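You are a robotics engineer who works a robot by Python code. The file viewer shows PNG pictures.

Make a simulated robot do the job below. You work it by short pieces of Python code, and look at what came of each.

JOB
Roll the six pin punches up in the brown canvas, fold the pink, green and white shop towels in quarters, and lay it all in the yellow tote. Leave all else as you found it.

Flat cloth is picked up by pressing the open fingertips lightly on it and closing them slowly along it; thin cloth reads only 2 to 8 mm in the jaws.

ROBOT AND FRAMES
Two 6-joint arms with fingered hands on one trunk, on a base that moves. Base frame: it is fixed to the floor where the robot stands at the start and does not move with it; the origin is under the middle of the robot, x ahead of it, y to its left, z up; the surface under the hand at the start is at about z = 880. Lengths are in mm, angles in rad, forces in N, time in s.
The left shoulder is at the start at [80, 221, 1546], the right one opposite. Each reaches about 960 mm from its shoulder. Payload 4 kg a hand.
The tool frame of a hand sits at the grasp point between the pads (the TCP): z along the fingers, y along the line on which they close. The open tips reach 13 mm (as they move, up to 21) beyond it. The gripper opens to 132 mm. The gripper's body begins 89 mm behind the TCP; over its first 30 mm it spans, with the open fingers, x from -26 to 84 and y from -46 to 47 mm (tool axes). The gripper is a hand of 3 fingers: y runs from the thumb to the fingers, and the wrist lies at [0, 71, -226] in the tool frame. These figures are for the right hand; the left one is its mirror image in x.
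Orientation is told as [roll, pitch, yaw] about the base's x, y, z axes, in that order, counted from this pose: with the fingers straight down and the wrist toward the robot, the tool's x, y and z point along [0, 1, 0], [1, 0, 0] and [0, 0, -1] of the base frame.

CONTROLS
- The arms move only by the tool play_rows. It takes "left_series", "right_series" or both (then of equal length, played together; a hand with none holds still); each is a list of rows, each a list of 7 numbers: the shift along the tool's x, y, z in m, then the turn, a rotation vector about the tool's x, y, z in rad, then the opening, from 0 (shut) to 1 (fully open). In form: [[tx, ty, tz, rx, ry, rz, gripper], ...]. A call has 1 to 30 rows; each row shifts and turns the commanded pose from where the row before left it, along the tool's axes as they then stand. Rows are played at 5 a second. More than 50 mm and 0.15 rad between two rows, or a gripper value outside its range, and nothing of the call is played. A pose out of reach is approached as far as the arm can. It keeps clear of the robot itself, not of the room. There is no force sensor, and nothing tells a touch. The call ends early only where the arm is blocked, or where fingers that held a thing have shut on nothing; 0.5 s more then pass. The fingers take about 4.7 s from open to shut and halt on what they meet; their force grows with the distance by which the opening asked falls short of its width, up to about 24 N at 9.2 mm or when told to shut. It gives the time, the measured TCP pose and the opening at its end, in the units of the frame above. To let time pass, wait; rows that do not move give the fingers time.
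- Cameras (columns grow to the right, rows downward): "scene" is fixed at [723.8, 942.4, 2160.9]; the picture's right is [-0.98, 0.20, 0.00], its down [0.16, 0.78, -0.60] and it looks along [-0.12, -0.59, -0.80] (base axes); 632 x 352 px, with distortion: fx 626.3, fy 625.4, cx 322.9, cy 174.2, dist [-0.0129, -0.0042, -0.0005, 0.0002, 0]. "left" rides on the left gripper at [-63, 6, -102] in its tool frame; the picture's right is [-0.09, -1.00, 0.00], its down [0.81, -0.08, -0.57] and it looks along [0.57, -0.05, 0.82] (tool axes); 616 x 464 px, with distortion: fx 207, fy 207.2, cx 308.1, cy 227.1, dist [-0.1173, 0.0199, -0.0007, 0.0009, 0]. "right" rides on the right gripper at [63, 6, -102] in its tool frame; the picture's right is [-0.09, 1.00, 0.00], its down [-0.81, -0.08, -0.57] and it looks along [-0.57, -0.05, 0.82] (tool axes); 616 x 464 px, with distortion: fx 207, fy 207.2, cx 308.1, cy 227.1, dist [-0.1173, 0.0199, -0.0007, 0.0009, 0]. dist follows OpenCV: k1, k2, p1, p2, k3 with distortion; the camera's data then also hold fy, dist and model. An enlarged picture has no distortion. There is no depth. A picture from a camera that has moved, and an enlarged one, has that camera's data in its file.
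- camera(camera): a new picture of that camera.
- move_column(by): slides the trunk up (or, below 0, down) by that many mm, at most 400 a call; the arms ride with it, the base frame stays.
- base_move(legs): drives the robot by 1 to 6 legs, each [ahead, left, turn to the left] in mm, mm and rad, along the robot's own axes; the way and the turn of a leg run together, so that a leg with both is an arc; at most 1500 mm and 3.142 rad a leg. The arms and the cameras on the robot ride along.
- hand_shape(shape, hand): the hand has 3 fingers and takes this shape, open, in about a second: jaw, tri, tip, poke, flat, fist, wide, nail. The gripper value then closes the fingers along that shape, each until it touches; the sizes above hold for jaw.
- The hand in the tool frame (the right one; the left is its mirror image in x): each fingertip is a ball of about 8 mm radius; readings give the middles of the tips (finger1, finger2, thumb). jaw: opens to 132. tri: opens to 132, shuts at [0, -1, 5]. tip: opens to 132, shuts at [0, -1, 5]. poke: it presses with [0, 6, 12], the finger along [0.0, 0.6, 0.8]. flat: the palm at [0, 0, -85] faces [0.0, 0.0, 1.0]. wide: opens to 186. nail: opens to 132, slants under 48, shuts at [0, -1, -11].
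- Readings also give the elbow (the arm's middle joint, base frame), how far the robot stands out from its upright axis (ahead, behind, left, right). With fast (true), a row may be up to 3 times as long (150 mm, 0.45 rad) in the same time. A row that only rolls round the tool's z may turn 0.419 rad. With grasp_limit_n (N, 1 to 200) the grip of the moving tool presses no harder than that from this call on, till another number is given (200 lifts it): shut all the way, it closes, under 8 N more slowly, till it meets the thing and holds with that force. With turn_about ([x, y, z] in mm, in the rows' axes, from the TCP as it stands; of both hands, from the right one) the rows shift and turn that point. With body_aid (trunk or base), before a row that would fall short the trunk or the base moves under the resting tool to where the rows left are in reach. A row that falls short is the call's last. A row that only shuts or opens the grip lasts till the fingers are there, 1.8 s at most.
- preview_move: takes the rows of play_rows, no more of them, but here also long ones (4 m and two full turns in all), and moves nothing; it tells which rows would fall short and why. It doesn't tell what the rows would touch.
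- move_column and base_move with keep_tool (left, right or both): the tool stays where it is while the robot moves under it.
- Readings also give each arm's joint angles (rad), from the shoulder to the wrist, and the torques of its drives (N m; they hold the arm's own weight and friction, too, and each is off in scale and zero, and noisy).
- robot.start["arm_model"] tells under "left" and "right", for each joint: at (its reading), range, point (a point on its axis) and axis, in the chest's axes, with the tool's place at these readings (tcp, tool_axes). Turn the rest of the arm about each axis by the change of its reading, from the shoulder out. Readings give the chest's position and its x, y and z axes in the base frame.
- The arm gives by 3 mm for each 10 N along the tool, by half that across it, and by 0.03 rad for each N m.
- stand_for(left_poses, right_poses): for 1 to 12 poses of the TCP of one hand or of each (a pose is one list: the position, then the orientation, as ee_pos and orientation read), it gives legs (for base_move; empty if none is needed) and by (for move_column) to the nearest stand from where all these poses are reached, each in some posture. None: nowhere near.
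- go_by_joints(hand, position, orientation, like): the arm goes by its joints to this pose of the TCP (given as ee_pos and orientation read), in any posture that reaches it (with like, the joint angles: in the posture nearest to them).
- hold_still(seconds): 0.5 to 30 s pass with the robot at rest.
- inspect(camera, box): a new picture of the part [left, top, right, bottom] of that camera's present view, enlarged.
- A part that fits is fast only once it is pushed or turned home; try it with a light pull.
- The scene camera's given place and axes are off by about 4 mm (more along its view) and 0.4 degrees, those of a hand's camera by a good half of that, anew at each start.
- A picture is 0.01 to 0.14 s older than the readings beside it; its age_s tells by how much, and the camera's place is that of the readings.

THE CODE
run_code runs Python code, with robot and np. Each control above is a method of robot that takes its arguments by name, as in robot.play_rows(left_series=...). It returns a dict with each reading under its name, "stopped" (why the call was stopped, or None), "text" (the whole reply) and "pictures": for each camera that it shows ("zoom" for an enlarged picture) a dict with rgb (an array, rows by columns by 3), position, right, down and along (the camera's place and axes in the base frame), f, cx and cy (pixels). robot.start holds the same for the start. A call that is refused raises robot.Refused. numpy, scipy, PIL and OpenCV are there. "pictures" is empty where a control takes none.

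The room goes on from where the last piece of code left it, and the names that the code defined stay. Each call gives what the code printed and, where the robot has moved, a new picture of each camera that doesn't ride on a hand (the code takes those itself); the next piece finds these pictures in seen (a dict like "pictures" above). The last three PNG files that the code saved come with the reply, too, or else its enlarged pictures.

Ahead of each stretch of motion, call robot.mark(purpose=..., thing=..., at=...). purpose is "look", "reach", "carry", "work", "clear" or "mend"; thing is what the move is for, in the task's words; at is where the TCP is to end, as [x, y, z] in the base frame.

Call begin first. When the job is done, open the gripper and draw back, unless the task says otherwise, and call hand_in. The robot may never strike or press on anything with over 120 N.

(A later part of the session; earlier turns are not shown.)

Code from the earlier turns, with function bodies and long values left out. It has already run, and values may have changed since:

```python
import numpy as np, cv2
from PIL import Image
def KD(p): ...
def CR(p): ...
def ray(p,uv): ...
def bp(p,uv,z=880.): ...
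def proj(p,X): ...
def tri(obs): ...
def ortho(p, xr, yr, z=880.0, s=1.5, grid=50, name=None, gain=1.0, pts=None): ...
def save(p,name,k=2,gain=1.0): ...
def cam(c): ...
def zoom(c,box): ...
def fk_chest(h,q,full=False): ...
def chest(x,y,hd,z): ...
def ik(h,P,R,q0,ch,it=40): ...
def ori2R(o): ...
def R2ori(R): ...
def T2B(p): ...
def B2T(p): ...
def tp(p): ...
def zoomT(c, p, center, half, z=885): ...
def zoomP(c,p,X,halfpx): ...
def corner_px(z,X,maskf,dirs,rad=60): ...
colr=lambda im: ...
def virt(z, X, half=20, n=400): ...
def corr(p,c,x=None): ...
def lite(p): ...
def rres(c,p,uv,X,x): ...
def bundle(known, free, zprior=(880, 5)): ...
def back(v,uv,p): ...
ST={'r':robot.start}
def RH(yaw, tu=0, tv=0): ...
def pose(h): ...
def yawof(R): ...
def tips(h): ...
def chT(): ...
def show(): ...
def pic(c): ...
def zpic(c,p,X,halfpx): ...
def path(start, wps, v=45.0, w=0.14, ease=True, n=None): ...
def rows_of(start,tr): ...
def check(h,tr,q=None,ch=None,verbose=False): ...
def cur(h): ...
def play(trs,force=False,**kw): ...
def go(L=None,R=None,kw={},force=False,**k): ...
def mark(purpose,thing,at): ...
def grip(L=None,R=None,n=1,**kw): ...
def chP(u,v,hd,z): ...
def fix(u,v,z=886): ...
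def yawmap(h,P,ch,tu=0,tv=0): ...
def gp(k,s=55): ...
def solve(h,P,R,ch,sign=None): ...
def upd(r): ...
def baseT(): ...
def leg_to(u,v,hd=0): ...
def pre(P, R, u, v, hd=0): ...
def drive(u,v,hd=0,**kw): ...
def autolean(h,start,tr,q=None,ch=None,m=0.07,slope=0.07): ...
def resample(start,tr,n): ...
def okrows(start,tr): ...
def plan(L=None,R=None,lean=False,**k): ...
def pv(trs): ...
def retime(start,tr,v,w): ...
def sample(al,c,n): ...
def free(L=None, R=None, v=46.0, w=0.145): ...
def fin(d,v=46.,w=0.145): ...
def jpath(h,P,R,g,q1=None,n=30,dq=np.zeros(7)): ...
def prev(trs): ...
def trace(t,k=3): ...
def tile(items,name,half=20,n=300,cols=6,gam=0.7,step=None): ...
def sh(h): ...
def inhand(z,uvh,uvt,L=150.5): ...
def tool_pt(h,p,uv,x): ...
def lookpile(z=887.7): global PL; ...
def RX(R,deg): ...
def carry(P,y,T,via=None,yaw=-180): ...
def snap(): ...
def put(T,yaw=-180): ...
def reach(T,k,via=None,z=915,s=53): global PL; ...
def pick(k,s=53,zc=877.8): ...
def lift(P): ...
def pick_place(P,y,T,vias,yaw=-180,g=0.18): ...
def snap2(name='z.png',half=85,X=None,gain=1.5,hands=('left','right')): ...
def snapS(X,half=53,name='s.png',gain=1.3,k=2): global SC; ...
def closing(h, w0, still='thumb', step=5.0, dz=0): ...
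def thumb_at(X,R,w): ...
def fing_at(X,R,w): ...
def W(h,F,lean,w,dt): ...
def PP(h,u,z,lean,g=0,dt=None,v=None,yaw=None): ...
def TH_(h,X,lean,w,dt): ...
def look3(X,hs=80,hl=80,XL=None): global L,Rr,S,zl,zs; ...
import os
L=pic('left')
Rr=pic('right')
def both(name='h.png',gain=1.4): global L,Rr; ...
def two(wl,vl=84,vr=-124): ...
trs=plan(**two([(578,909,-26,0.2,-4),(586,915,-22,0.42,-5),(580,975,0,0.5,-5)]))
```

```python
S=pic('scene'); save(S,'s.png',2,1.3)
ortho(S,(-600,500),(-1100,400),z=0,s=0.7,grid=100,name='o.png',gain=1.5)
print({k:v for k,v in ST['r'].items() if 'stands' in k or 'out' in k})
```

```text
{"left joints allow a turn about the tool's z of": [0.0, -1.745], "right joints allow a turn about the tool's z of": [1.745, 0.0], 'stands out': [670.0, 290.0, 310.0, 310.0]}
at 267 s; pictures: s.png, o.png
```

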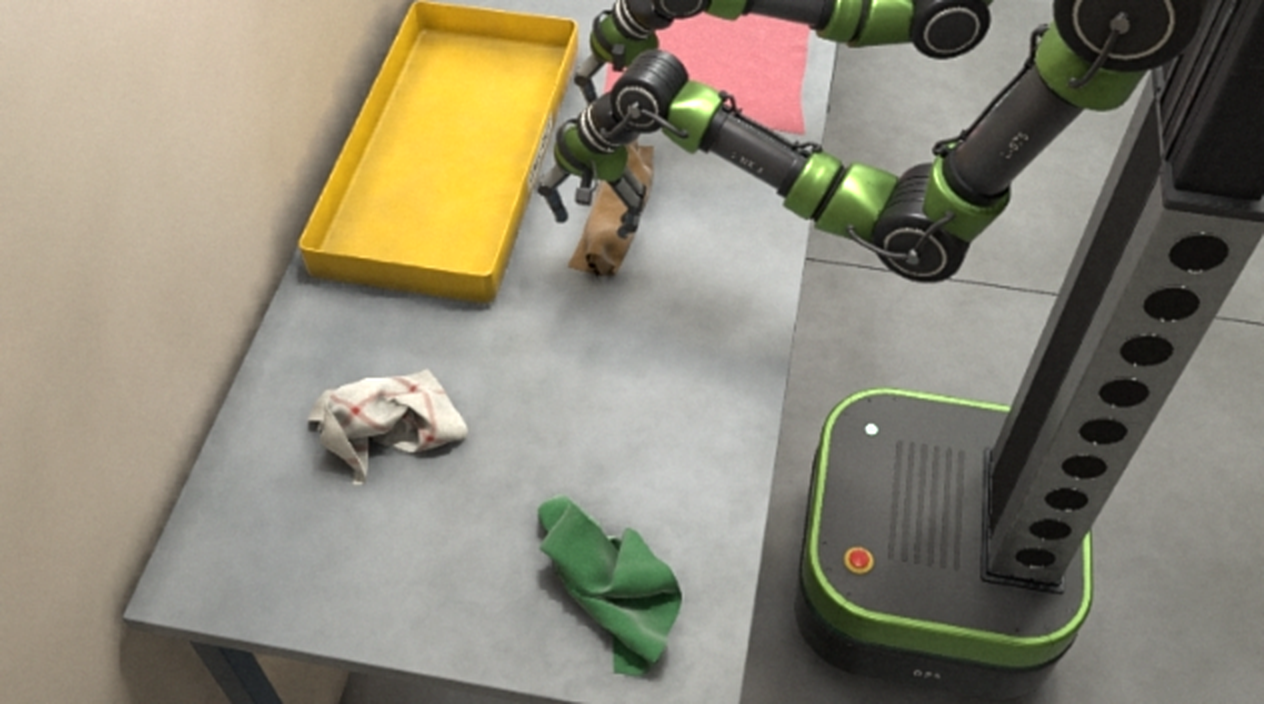

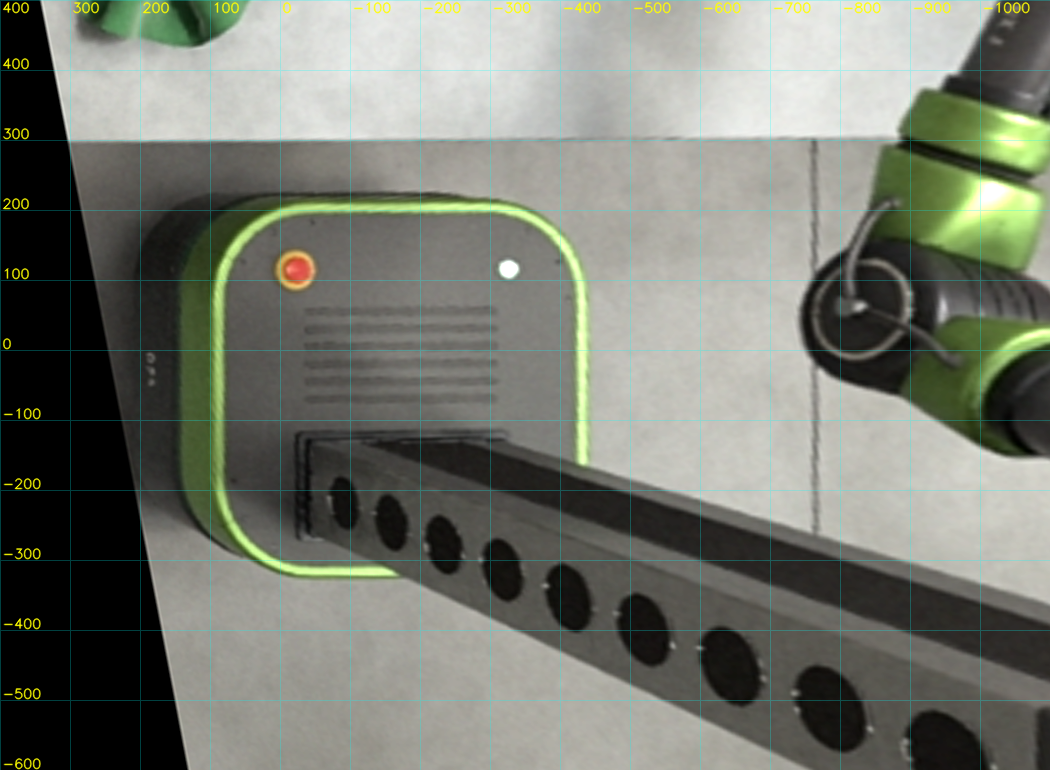

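```python
mark('reach','pink shop towel',(555,-473,975))
drive(-40,-368); show()
both()
ortho(L,(290,700),(-570,-170),z=882,s=2,grid=50,name='o.png',gain=1.2)
ortho(Rr,(290,700),(-570,-170),z=882,s=2,grid=50,name='o2.png',gain=1.2)
Image.fromarray(np.hstack([np.array(Image.open('o.png')),np.array(Image.open('o2.png'))])).save('z.png'); os.remove('o.png'); os.remove('o2.png')
```

```text
left [ 556.3 -256.4  974. ] yaw -179.2 z [ 0. -0. -1.] w 65.1 q [-0.26  0.21  0.    1.64 -0.18 -1.17 -2.86]
right [ 559.7 -465.5  974.4] yaw -179.5 z [ 0. -0. -1.] w 65.0 q [-0.26  0.22  0.    1.64 -0.18 -1.17 -2.88]
t 269.2 base [ -38. -365.] 0.011 chest z 1501.0 stopped None
at 269 s; pictures: scene, h.png, z.png
```

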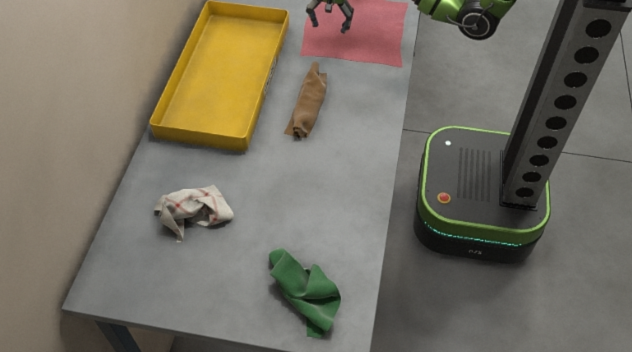

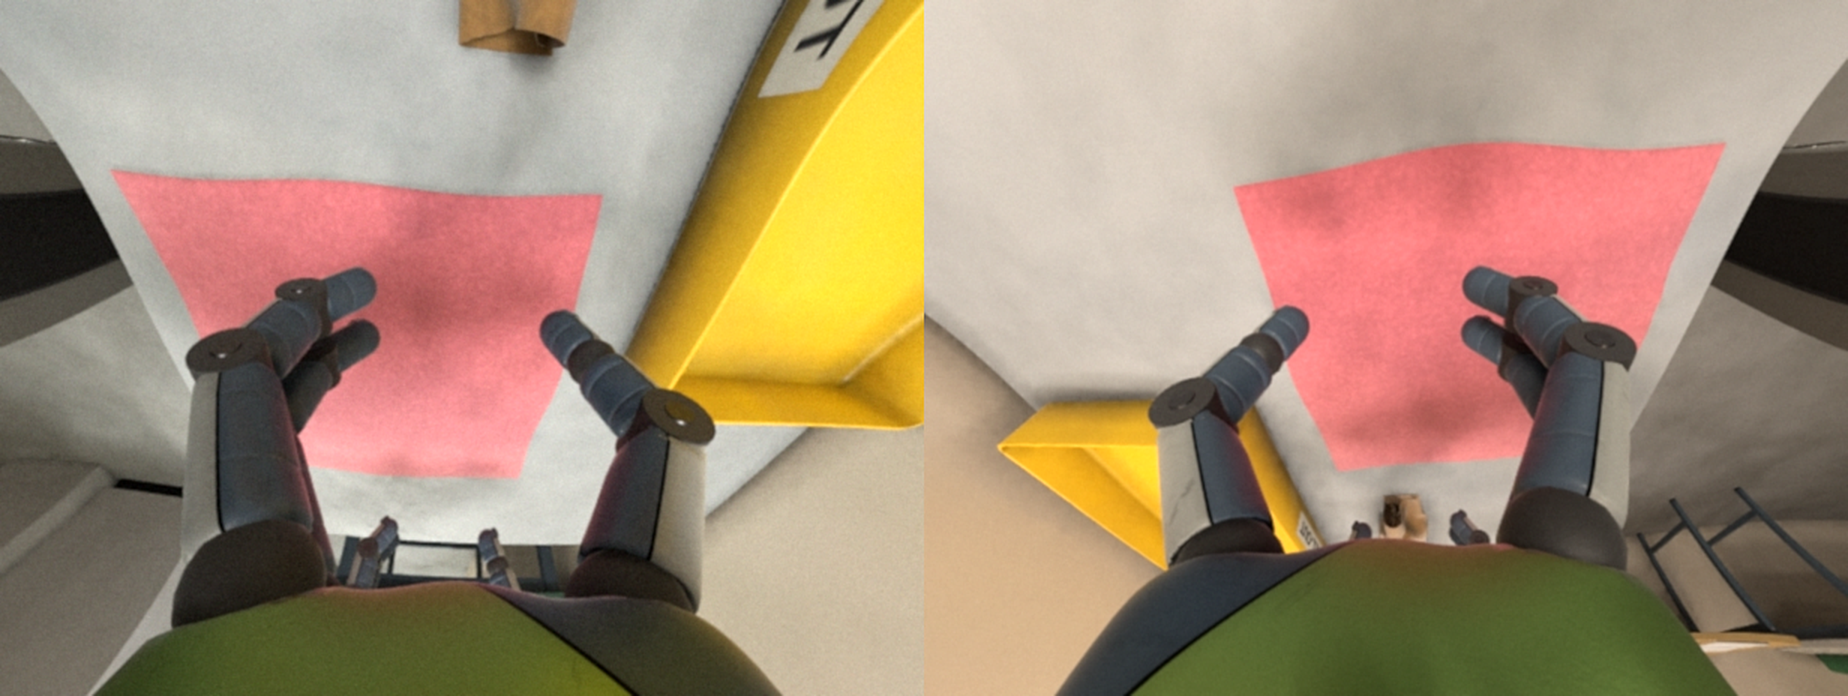

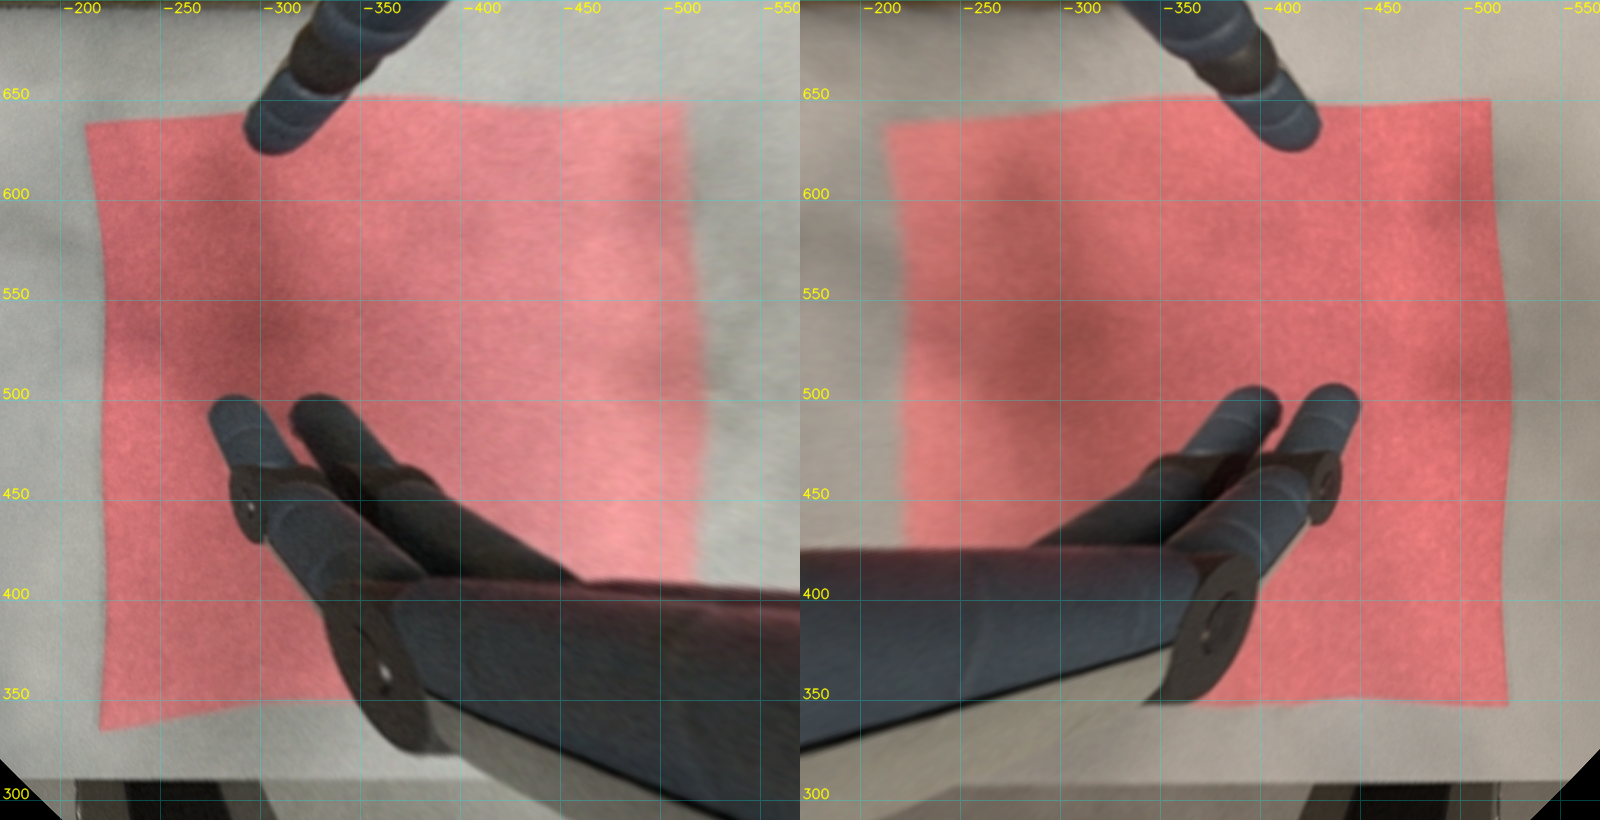

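```python
mark('reach','pink shop towel',(498.5,-489,893))
g=52/132
trs=plan(L=[((500,-256,925),RH(-179,-1.5),g,-4),((491,-256,900),None,g,-3),((491,-256,893.3),None,g,-2)],R=[((505,-485,925),RH(180,-1.5),g,-4),((498.5,-489,900),None,g,-3),((498.5,-489,893.3),None,g,-2)])
for h in trs: print(len(trs[h]),check(h,trs[h]))
if prev(trs): play(trs)
sh('left');sh('right')
mark('work','pink shop towel',(498.5,-489,893))
cl={h:closing(h,52,None,step=4.5) for h in('left','right')}
print([(np.round(a[0],1).tolist(),round(a[2]*132,1)) for a in cl['left']])
```

```text
9 {'err': np.float64(0.0), 'jump': np.float64(0.04), 'margin': np.float64(0.15), 'q': array([-0.29,  0.05,  0.  ,  1.6 , -0.22, -1.02, -2.79])}
9 {'err': np.float64(0.0), 'jump': np.float64(0.05), 'margin': np.float64(0.13), 'q': array([-0.23,  0.05,  0.  ,  1.61, -0.18, -1.01, -2.85])}
left [ 491.2 -258.2  895.6] cmd z 893.3 w 52.2 tips z [891.1 891.8 890.7] tq 8.14 5.86 
right [ 498.9 -491.3  895.4] cmd z 893.3 w 52.0 tips z [891.  891.1 890.8] tq 8.17 6.27 
[([491.0, -256.0, 893.3], np.float64(47.5)), ([491.0, -256.0, 893.3], np.float64(43.0)), ([491.0, -256.0, 893.3], np.float64(38.5)), ([491.0, -256.0, 893.3], np.float64(34.0)), ([491.0, -256.0, 893.3], np.float64(29.5)), ([491.0, -256.0, 893.3], np.float64(25.0)), ([491.0, -256.0, 893.3], np.float64(20.5)), ([491.0, -256.0, 893.3], np.float64(16.0)), ([491.0, -256.0, 893.3], np.float64(11.5)), ([491.0, -256.0, 893.3], 0.0), ([491.0, -256.0, 893.3], 0.0), ([491.0, -256.0, 893.3], 0.0)]
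at 271 s; pictures: scene
```

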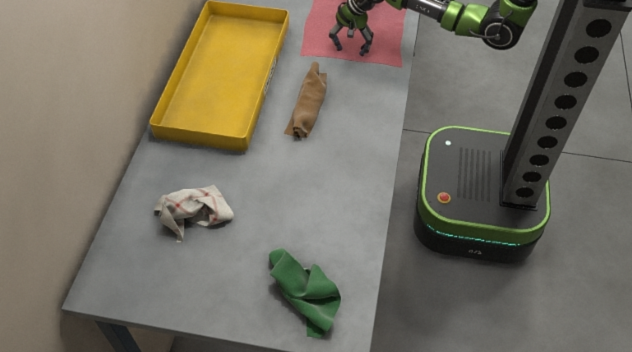

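```python
play(cl,force=True); sh('left');sh('right')
both(); snap2('z.png',half=110)
```

```text
left [ 491.2 -258.5  895.3] cmd z 893.3 w 5.8 tips z [892.7 892.  895.6] tq 8.09 5.18 
right [ 498.3 -490.8  893.5] cmd z 893.3 w 6.2 tips z [890.6 890.2 893.6] tq 8.23 6.2
at 276 s; pictures: scene, h.png, z.png
```

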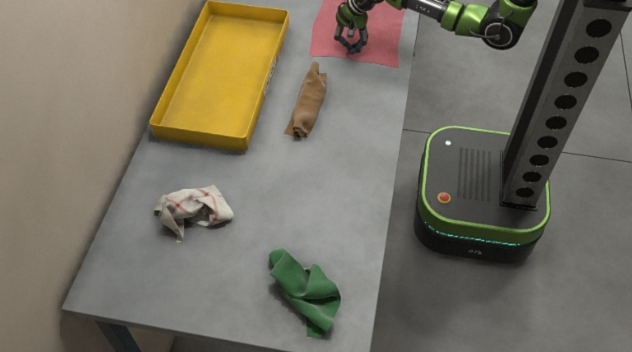

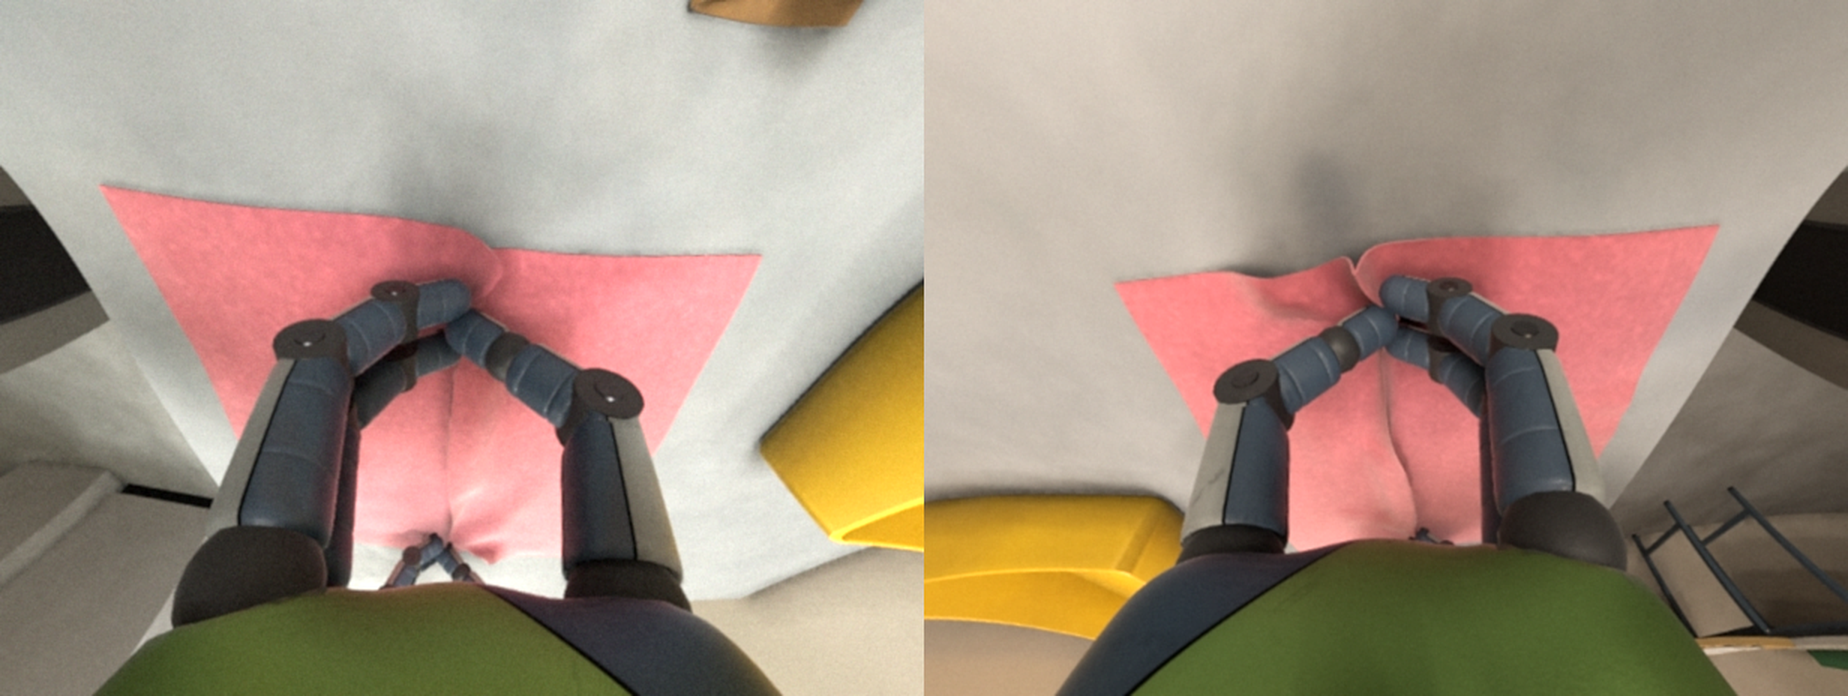

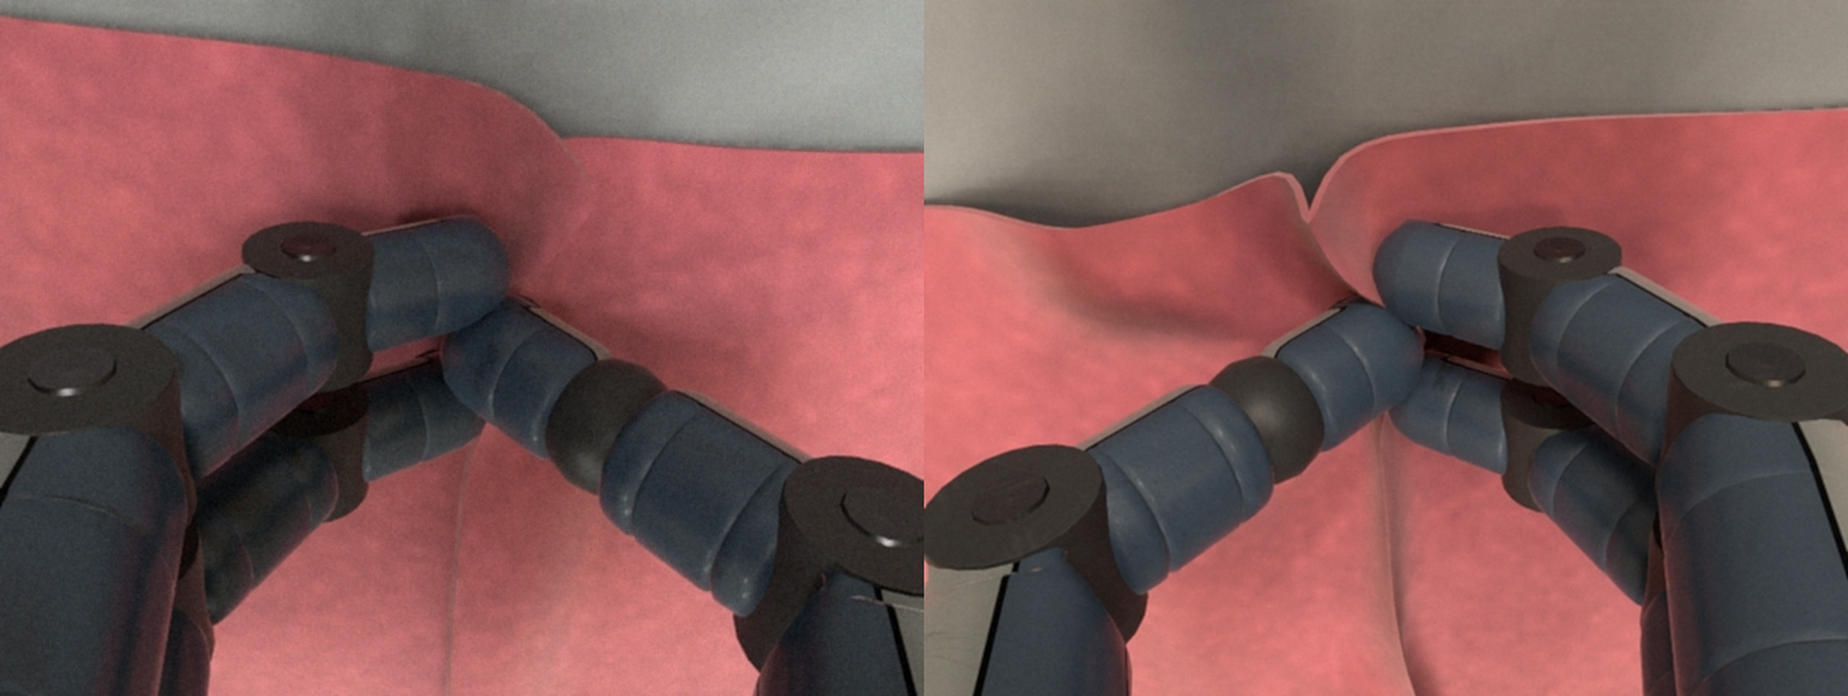

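```python
for uv in [(101,185),(761,255)]: print(bp(L,np.array(uv)/1.5,882).round(0))
for uv in [(1115-924,283),(1719-924,226)]: print(bp(Rr,np.array(uv)/1.5,882).round(0))
mark('work','pink shop towel',(500,-489,915))
go(L=[((493,-256,915),RH(-179,0),0,-4)],R=[((500,-489,915),RH(180,0),0,-4)])
sh('left');sh('right')
both(); snap2('z.png',half=110)
```

```text
[ 346. -216.  882.]
[ 612. -216.  882.]
[ 617. -519.  882.]
[ 350. -519.  882.]
left [ 493.5 -258.   915.1] cmd z 915.0 w 3.0 tips z [913.7 913.2 916.4] tq 9.59 7.34 
right [ 500.  -490.5  914.2] cmd z 915.0 w 6.1 tips z [911.2 910.7 914.4] tq 8.44 7.8
at 278 s; pictures: scene, h.png, z.png
```

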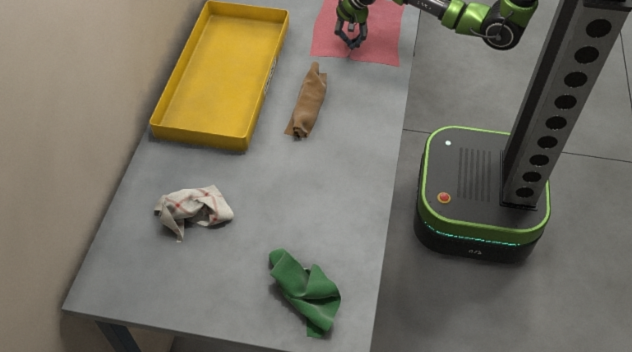

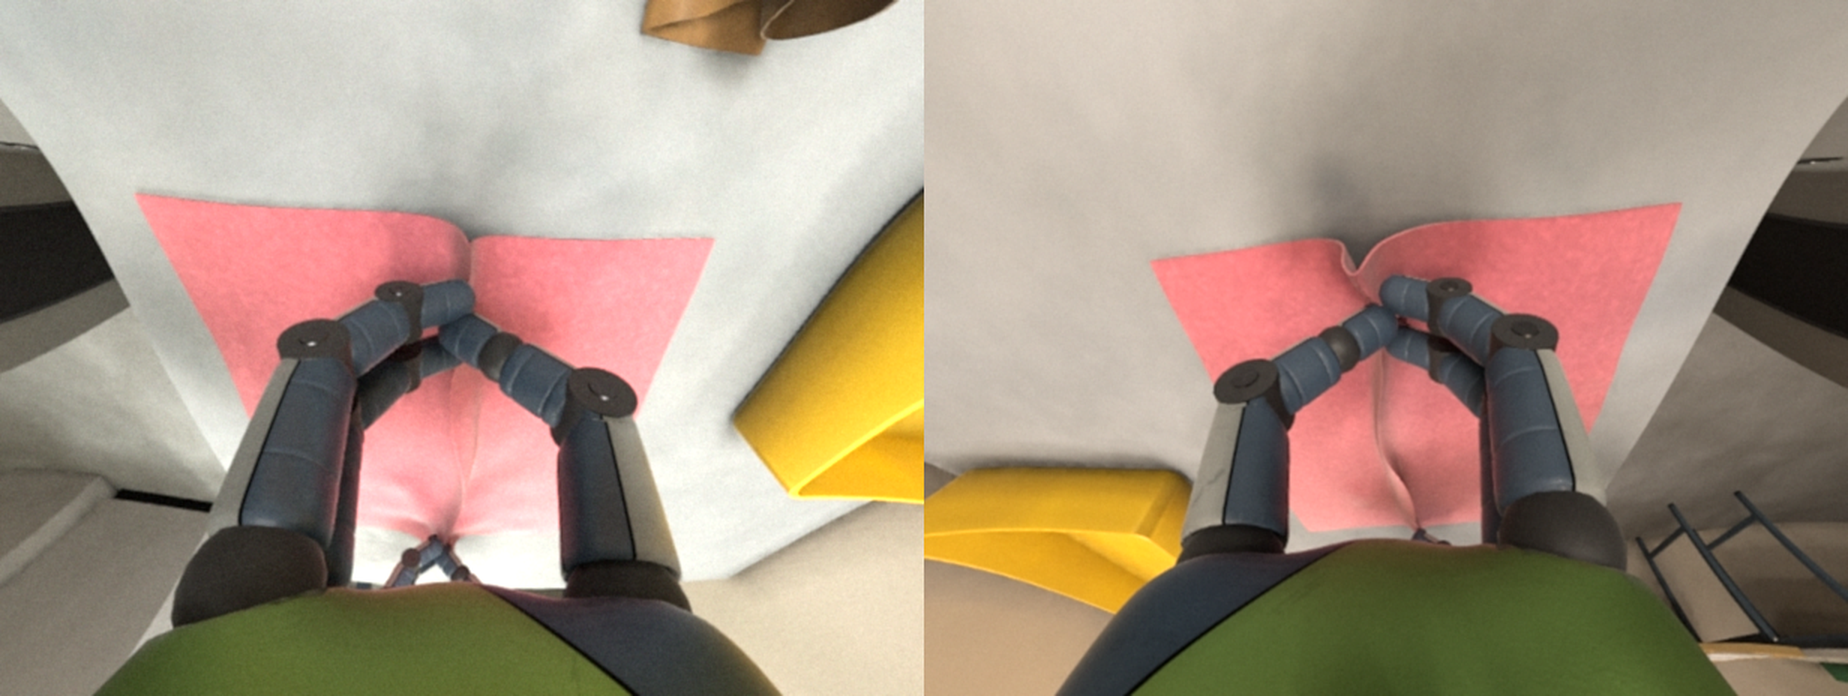

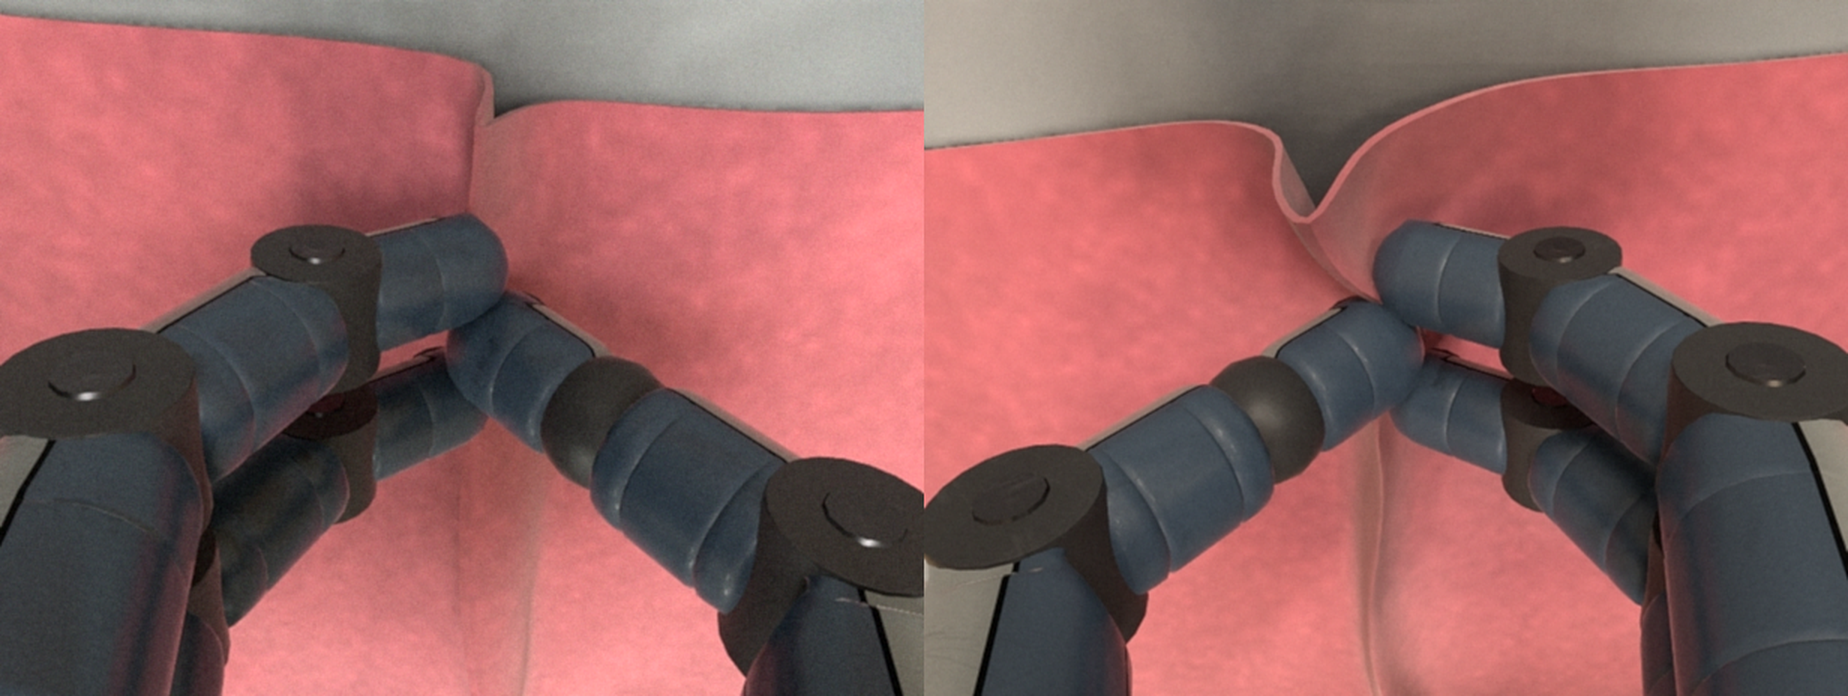

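```python
def omap(u,v,z=882,s=2,grid=50,gain=1.2,cams=None,name='z.png'):
    ims=[]
    for p in (cams or (L,Rr)):
        ortho(p,u,v,z=z,s=s,grid=grid,name='/tmp/_o.png',gain=gain); ims.append(np.array(Image.open('/tmp/_o.png')))
    Image.fromarray(np.hstack(ims)).save(name)
S=pic('scene'); zs=zpic('scene',S,(490,-300,885),70)
omap((320,660),(-550,-190),s=1.7,grid=20,cams=(L,Rr,zs))
save(zs,'s.png',2,1.1)
print(np.array(ST['r']['left_fingertips']),np.array(ST['r']['right_fingertips']))
```

```text
[[-12.2   3.    1.5]
 [ 12.1   3.8   1.8]
 [ -0.3   0.1  -1.3]] [[ 12.2   6.8   3. ]
 [-12.2   6.1   3.5]
 [ -0.1  -2.8  -0.2]]
at 278 s; pictures: _o.png, z.png, s.png
```

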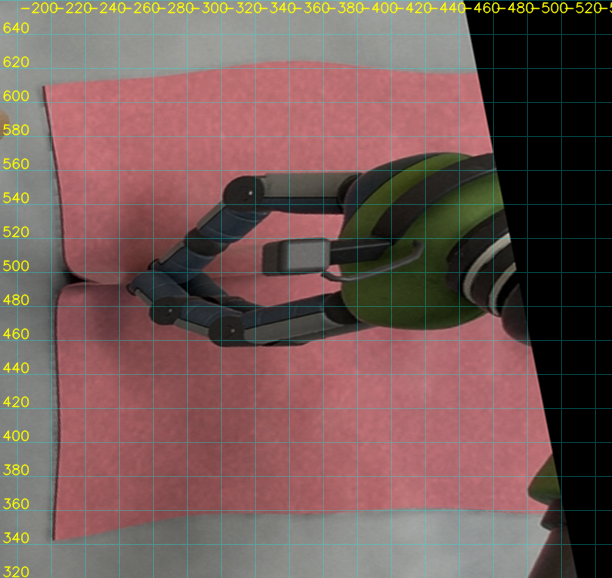

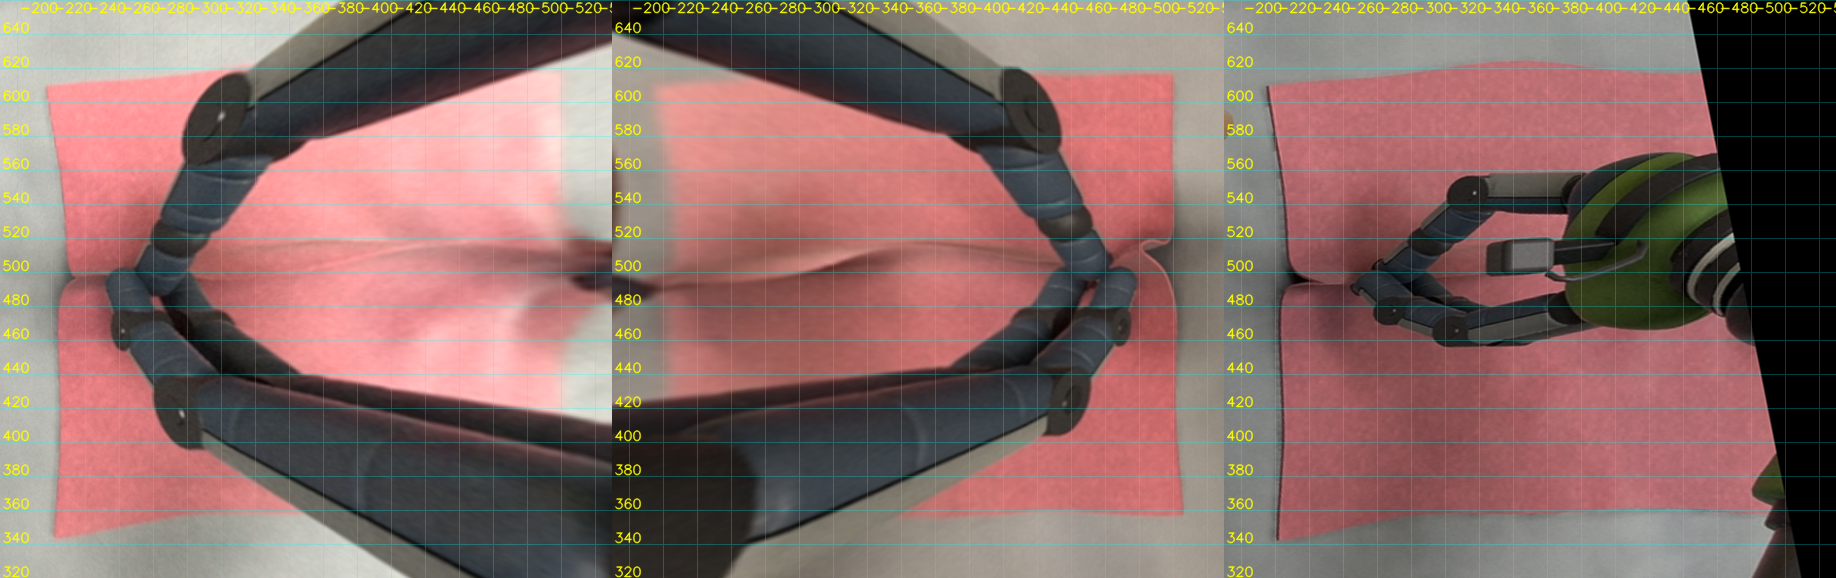

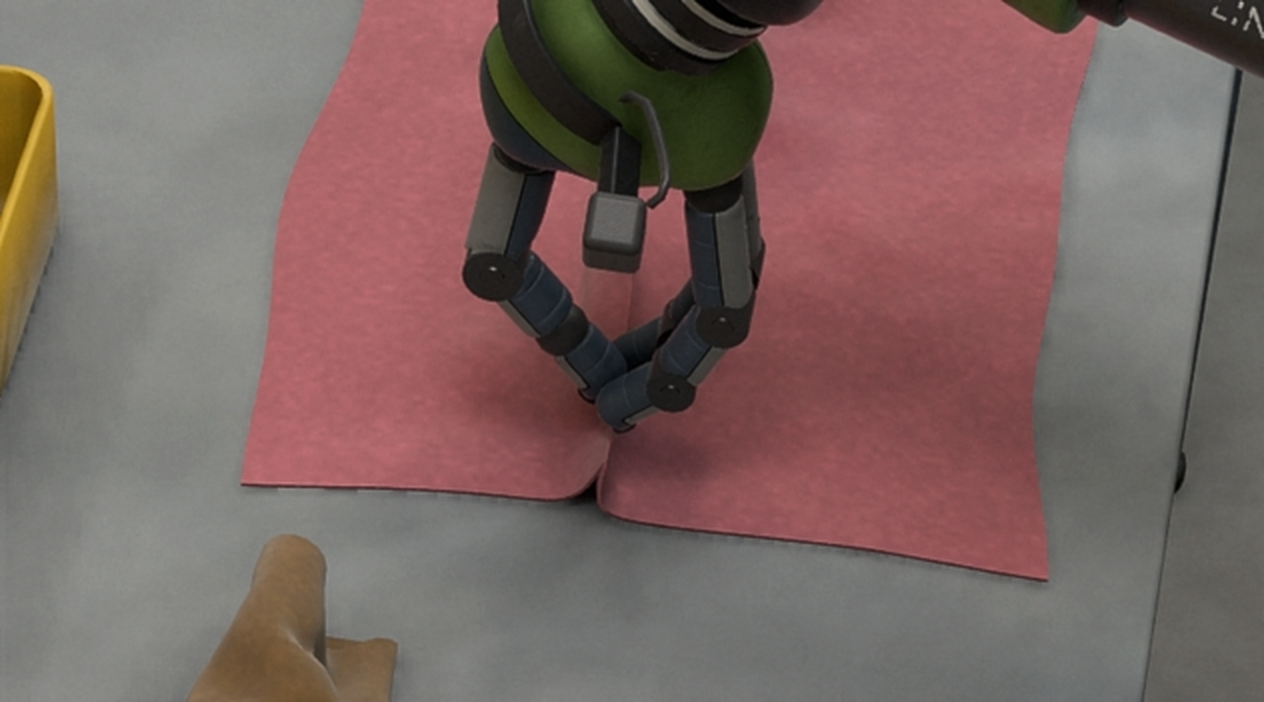

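```python
mark('mend','pink shop towel',(486,-489,893))
g=42/132
trs=plan(L=[((490,-256,914),RH(-179,0),0.22,-5),((483,-256,903),RH(-179,0),g,-3),((482,-256,893.3),RH(-179,0.2),g,-3)],
         R=[((499,-489,902),RH(180,-5),0.05,-3),((486,-489,900),RH(180,-5),g,-6),((486,-489,893.3),RH(180,0.2),g,-2)])
for h in trs: print(len(trs[h]),check(h,trs[h]))
if prev(trs): play(trs)
sh('left');sh('right')
both(); snap2('z.png',half=110)
```

```text
11 {'err': np.float64(0.0), 'jump': np.float64(0.01), 'margin': np.float64(0.2), 'q': array([-0.3 ,  0.01,  0.  ,  1.64, -0.23, -0.99, -2.78])}
11 {'err': np.float64(0.0), 'jump': np.float64(0.06), 'margin': np.float64(0.13), 'q': array([-0.25,  0.01,  0.  ,  1.65, -0.2 , -0.98, -2.82])}
left [ 482.  -258.2  895.2] cmd z 893.3 w 41.8 tips z [889.5 890.4 891.6] tq 7.54 5.58 
right [ 486.4 -490.5  895.2] cmd z 893.3 w 41.9 tips z [890.1 889.9 890.9] tq 7.21 4.84
at 281 s; pictures: scene, h.png, z.png
```

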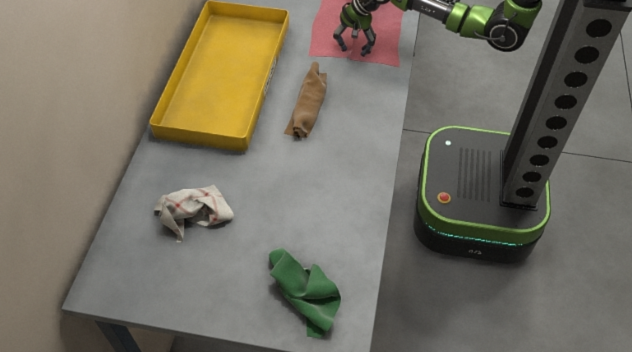

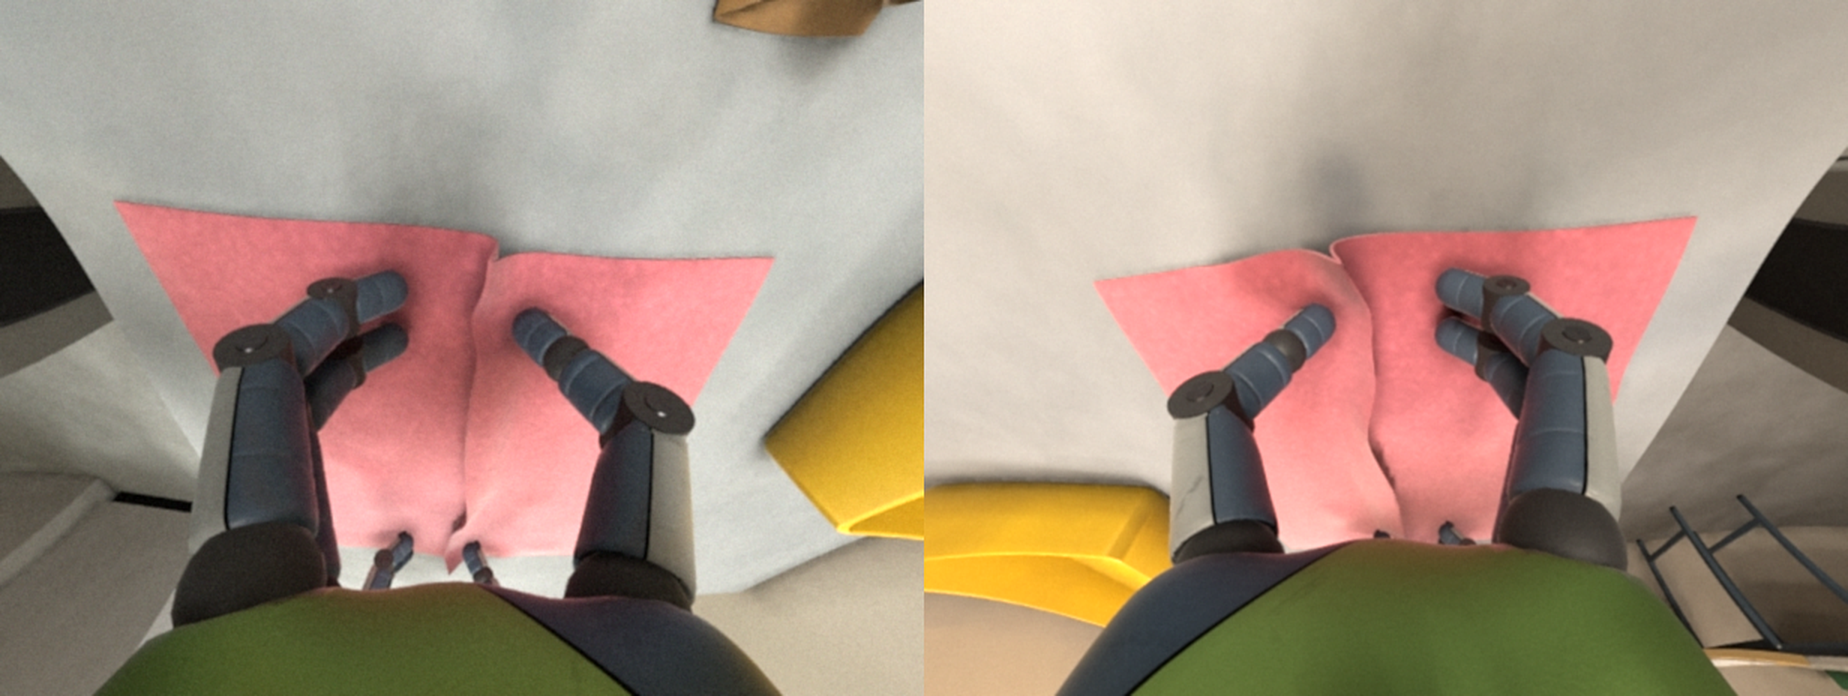

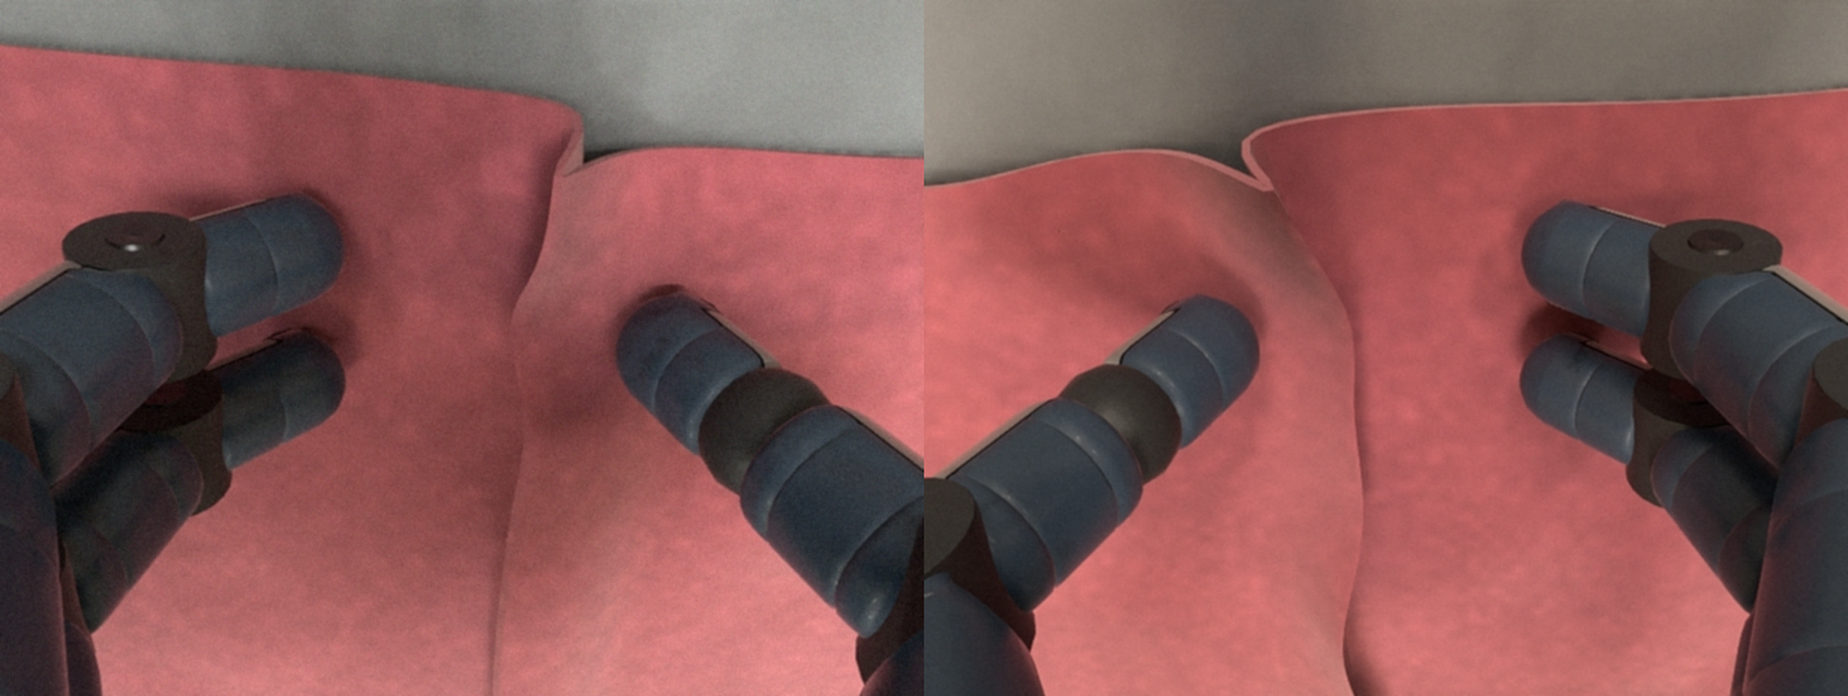

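```python
mark('work','pink shop towel',(507,-489,893))
cl={h:closing(h,42,'thumb',step=4.5) for h in('left','right')}
print([(round(a[0][0],1),round(a[2]*132,1)) for a in cl['left']])
play(cl,force=True); sh('left');sh('right')
both(); snap2('z.png',half=110)
def corners(p,col='pink',z=882,u=(300,700),v=(-600,-150)):
    im=ortho(p,u,v,z=z,s=2,grid=0).astype(float)
    return im
```

```text
[(np.float64(484.2), np.float64(37.5)), (np.float64(486.5), np.float64(33.0)), (np.float64(488.7), np.float64(28.5)), (np.float64(491.0), np.float64(24.0)), (np.float64(493.2), np.float64(19.5)), (np.float64(495.5), np.float64(15.0)), (np.float64(498.3), 0.0), (np.float64(501.1), 0.0), (np.float64(503.0), 0.0)]
left [ 502.7 -258.   894.6] cmd z 893.3 w 8.5 tips z [891.8 890.4 893.9] tq 9.03 6.01 
right [ 506.6 -490.4  892.7] cmd z 893.3 w 10.6 tips z [890.6 889.3 893.3] tq 8.56 6.37
at 284 s; pictures: scene, h.png, z.png
```

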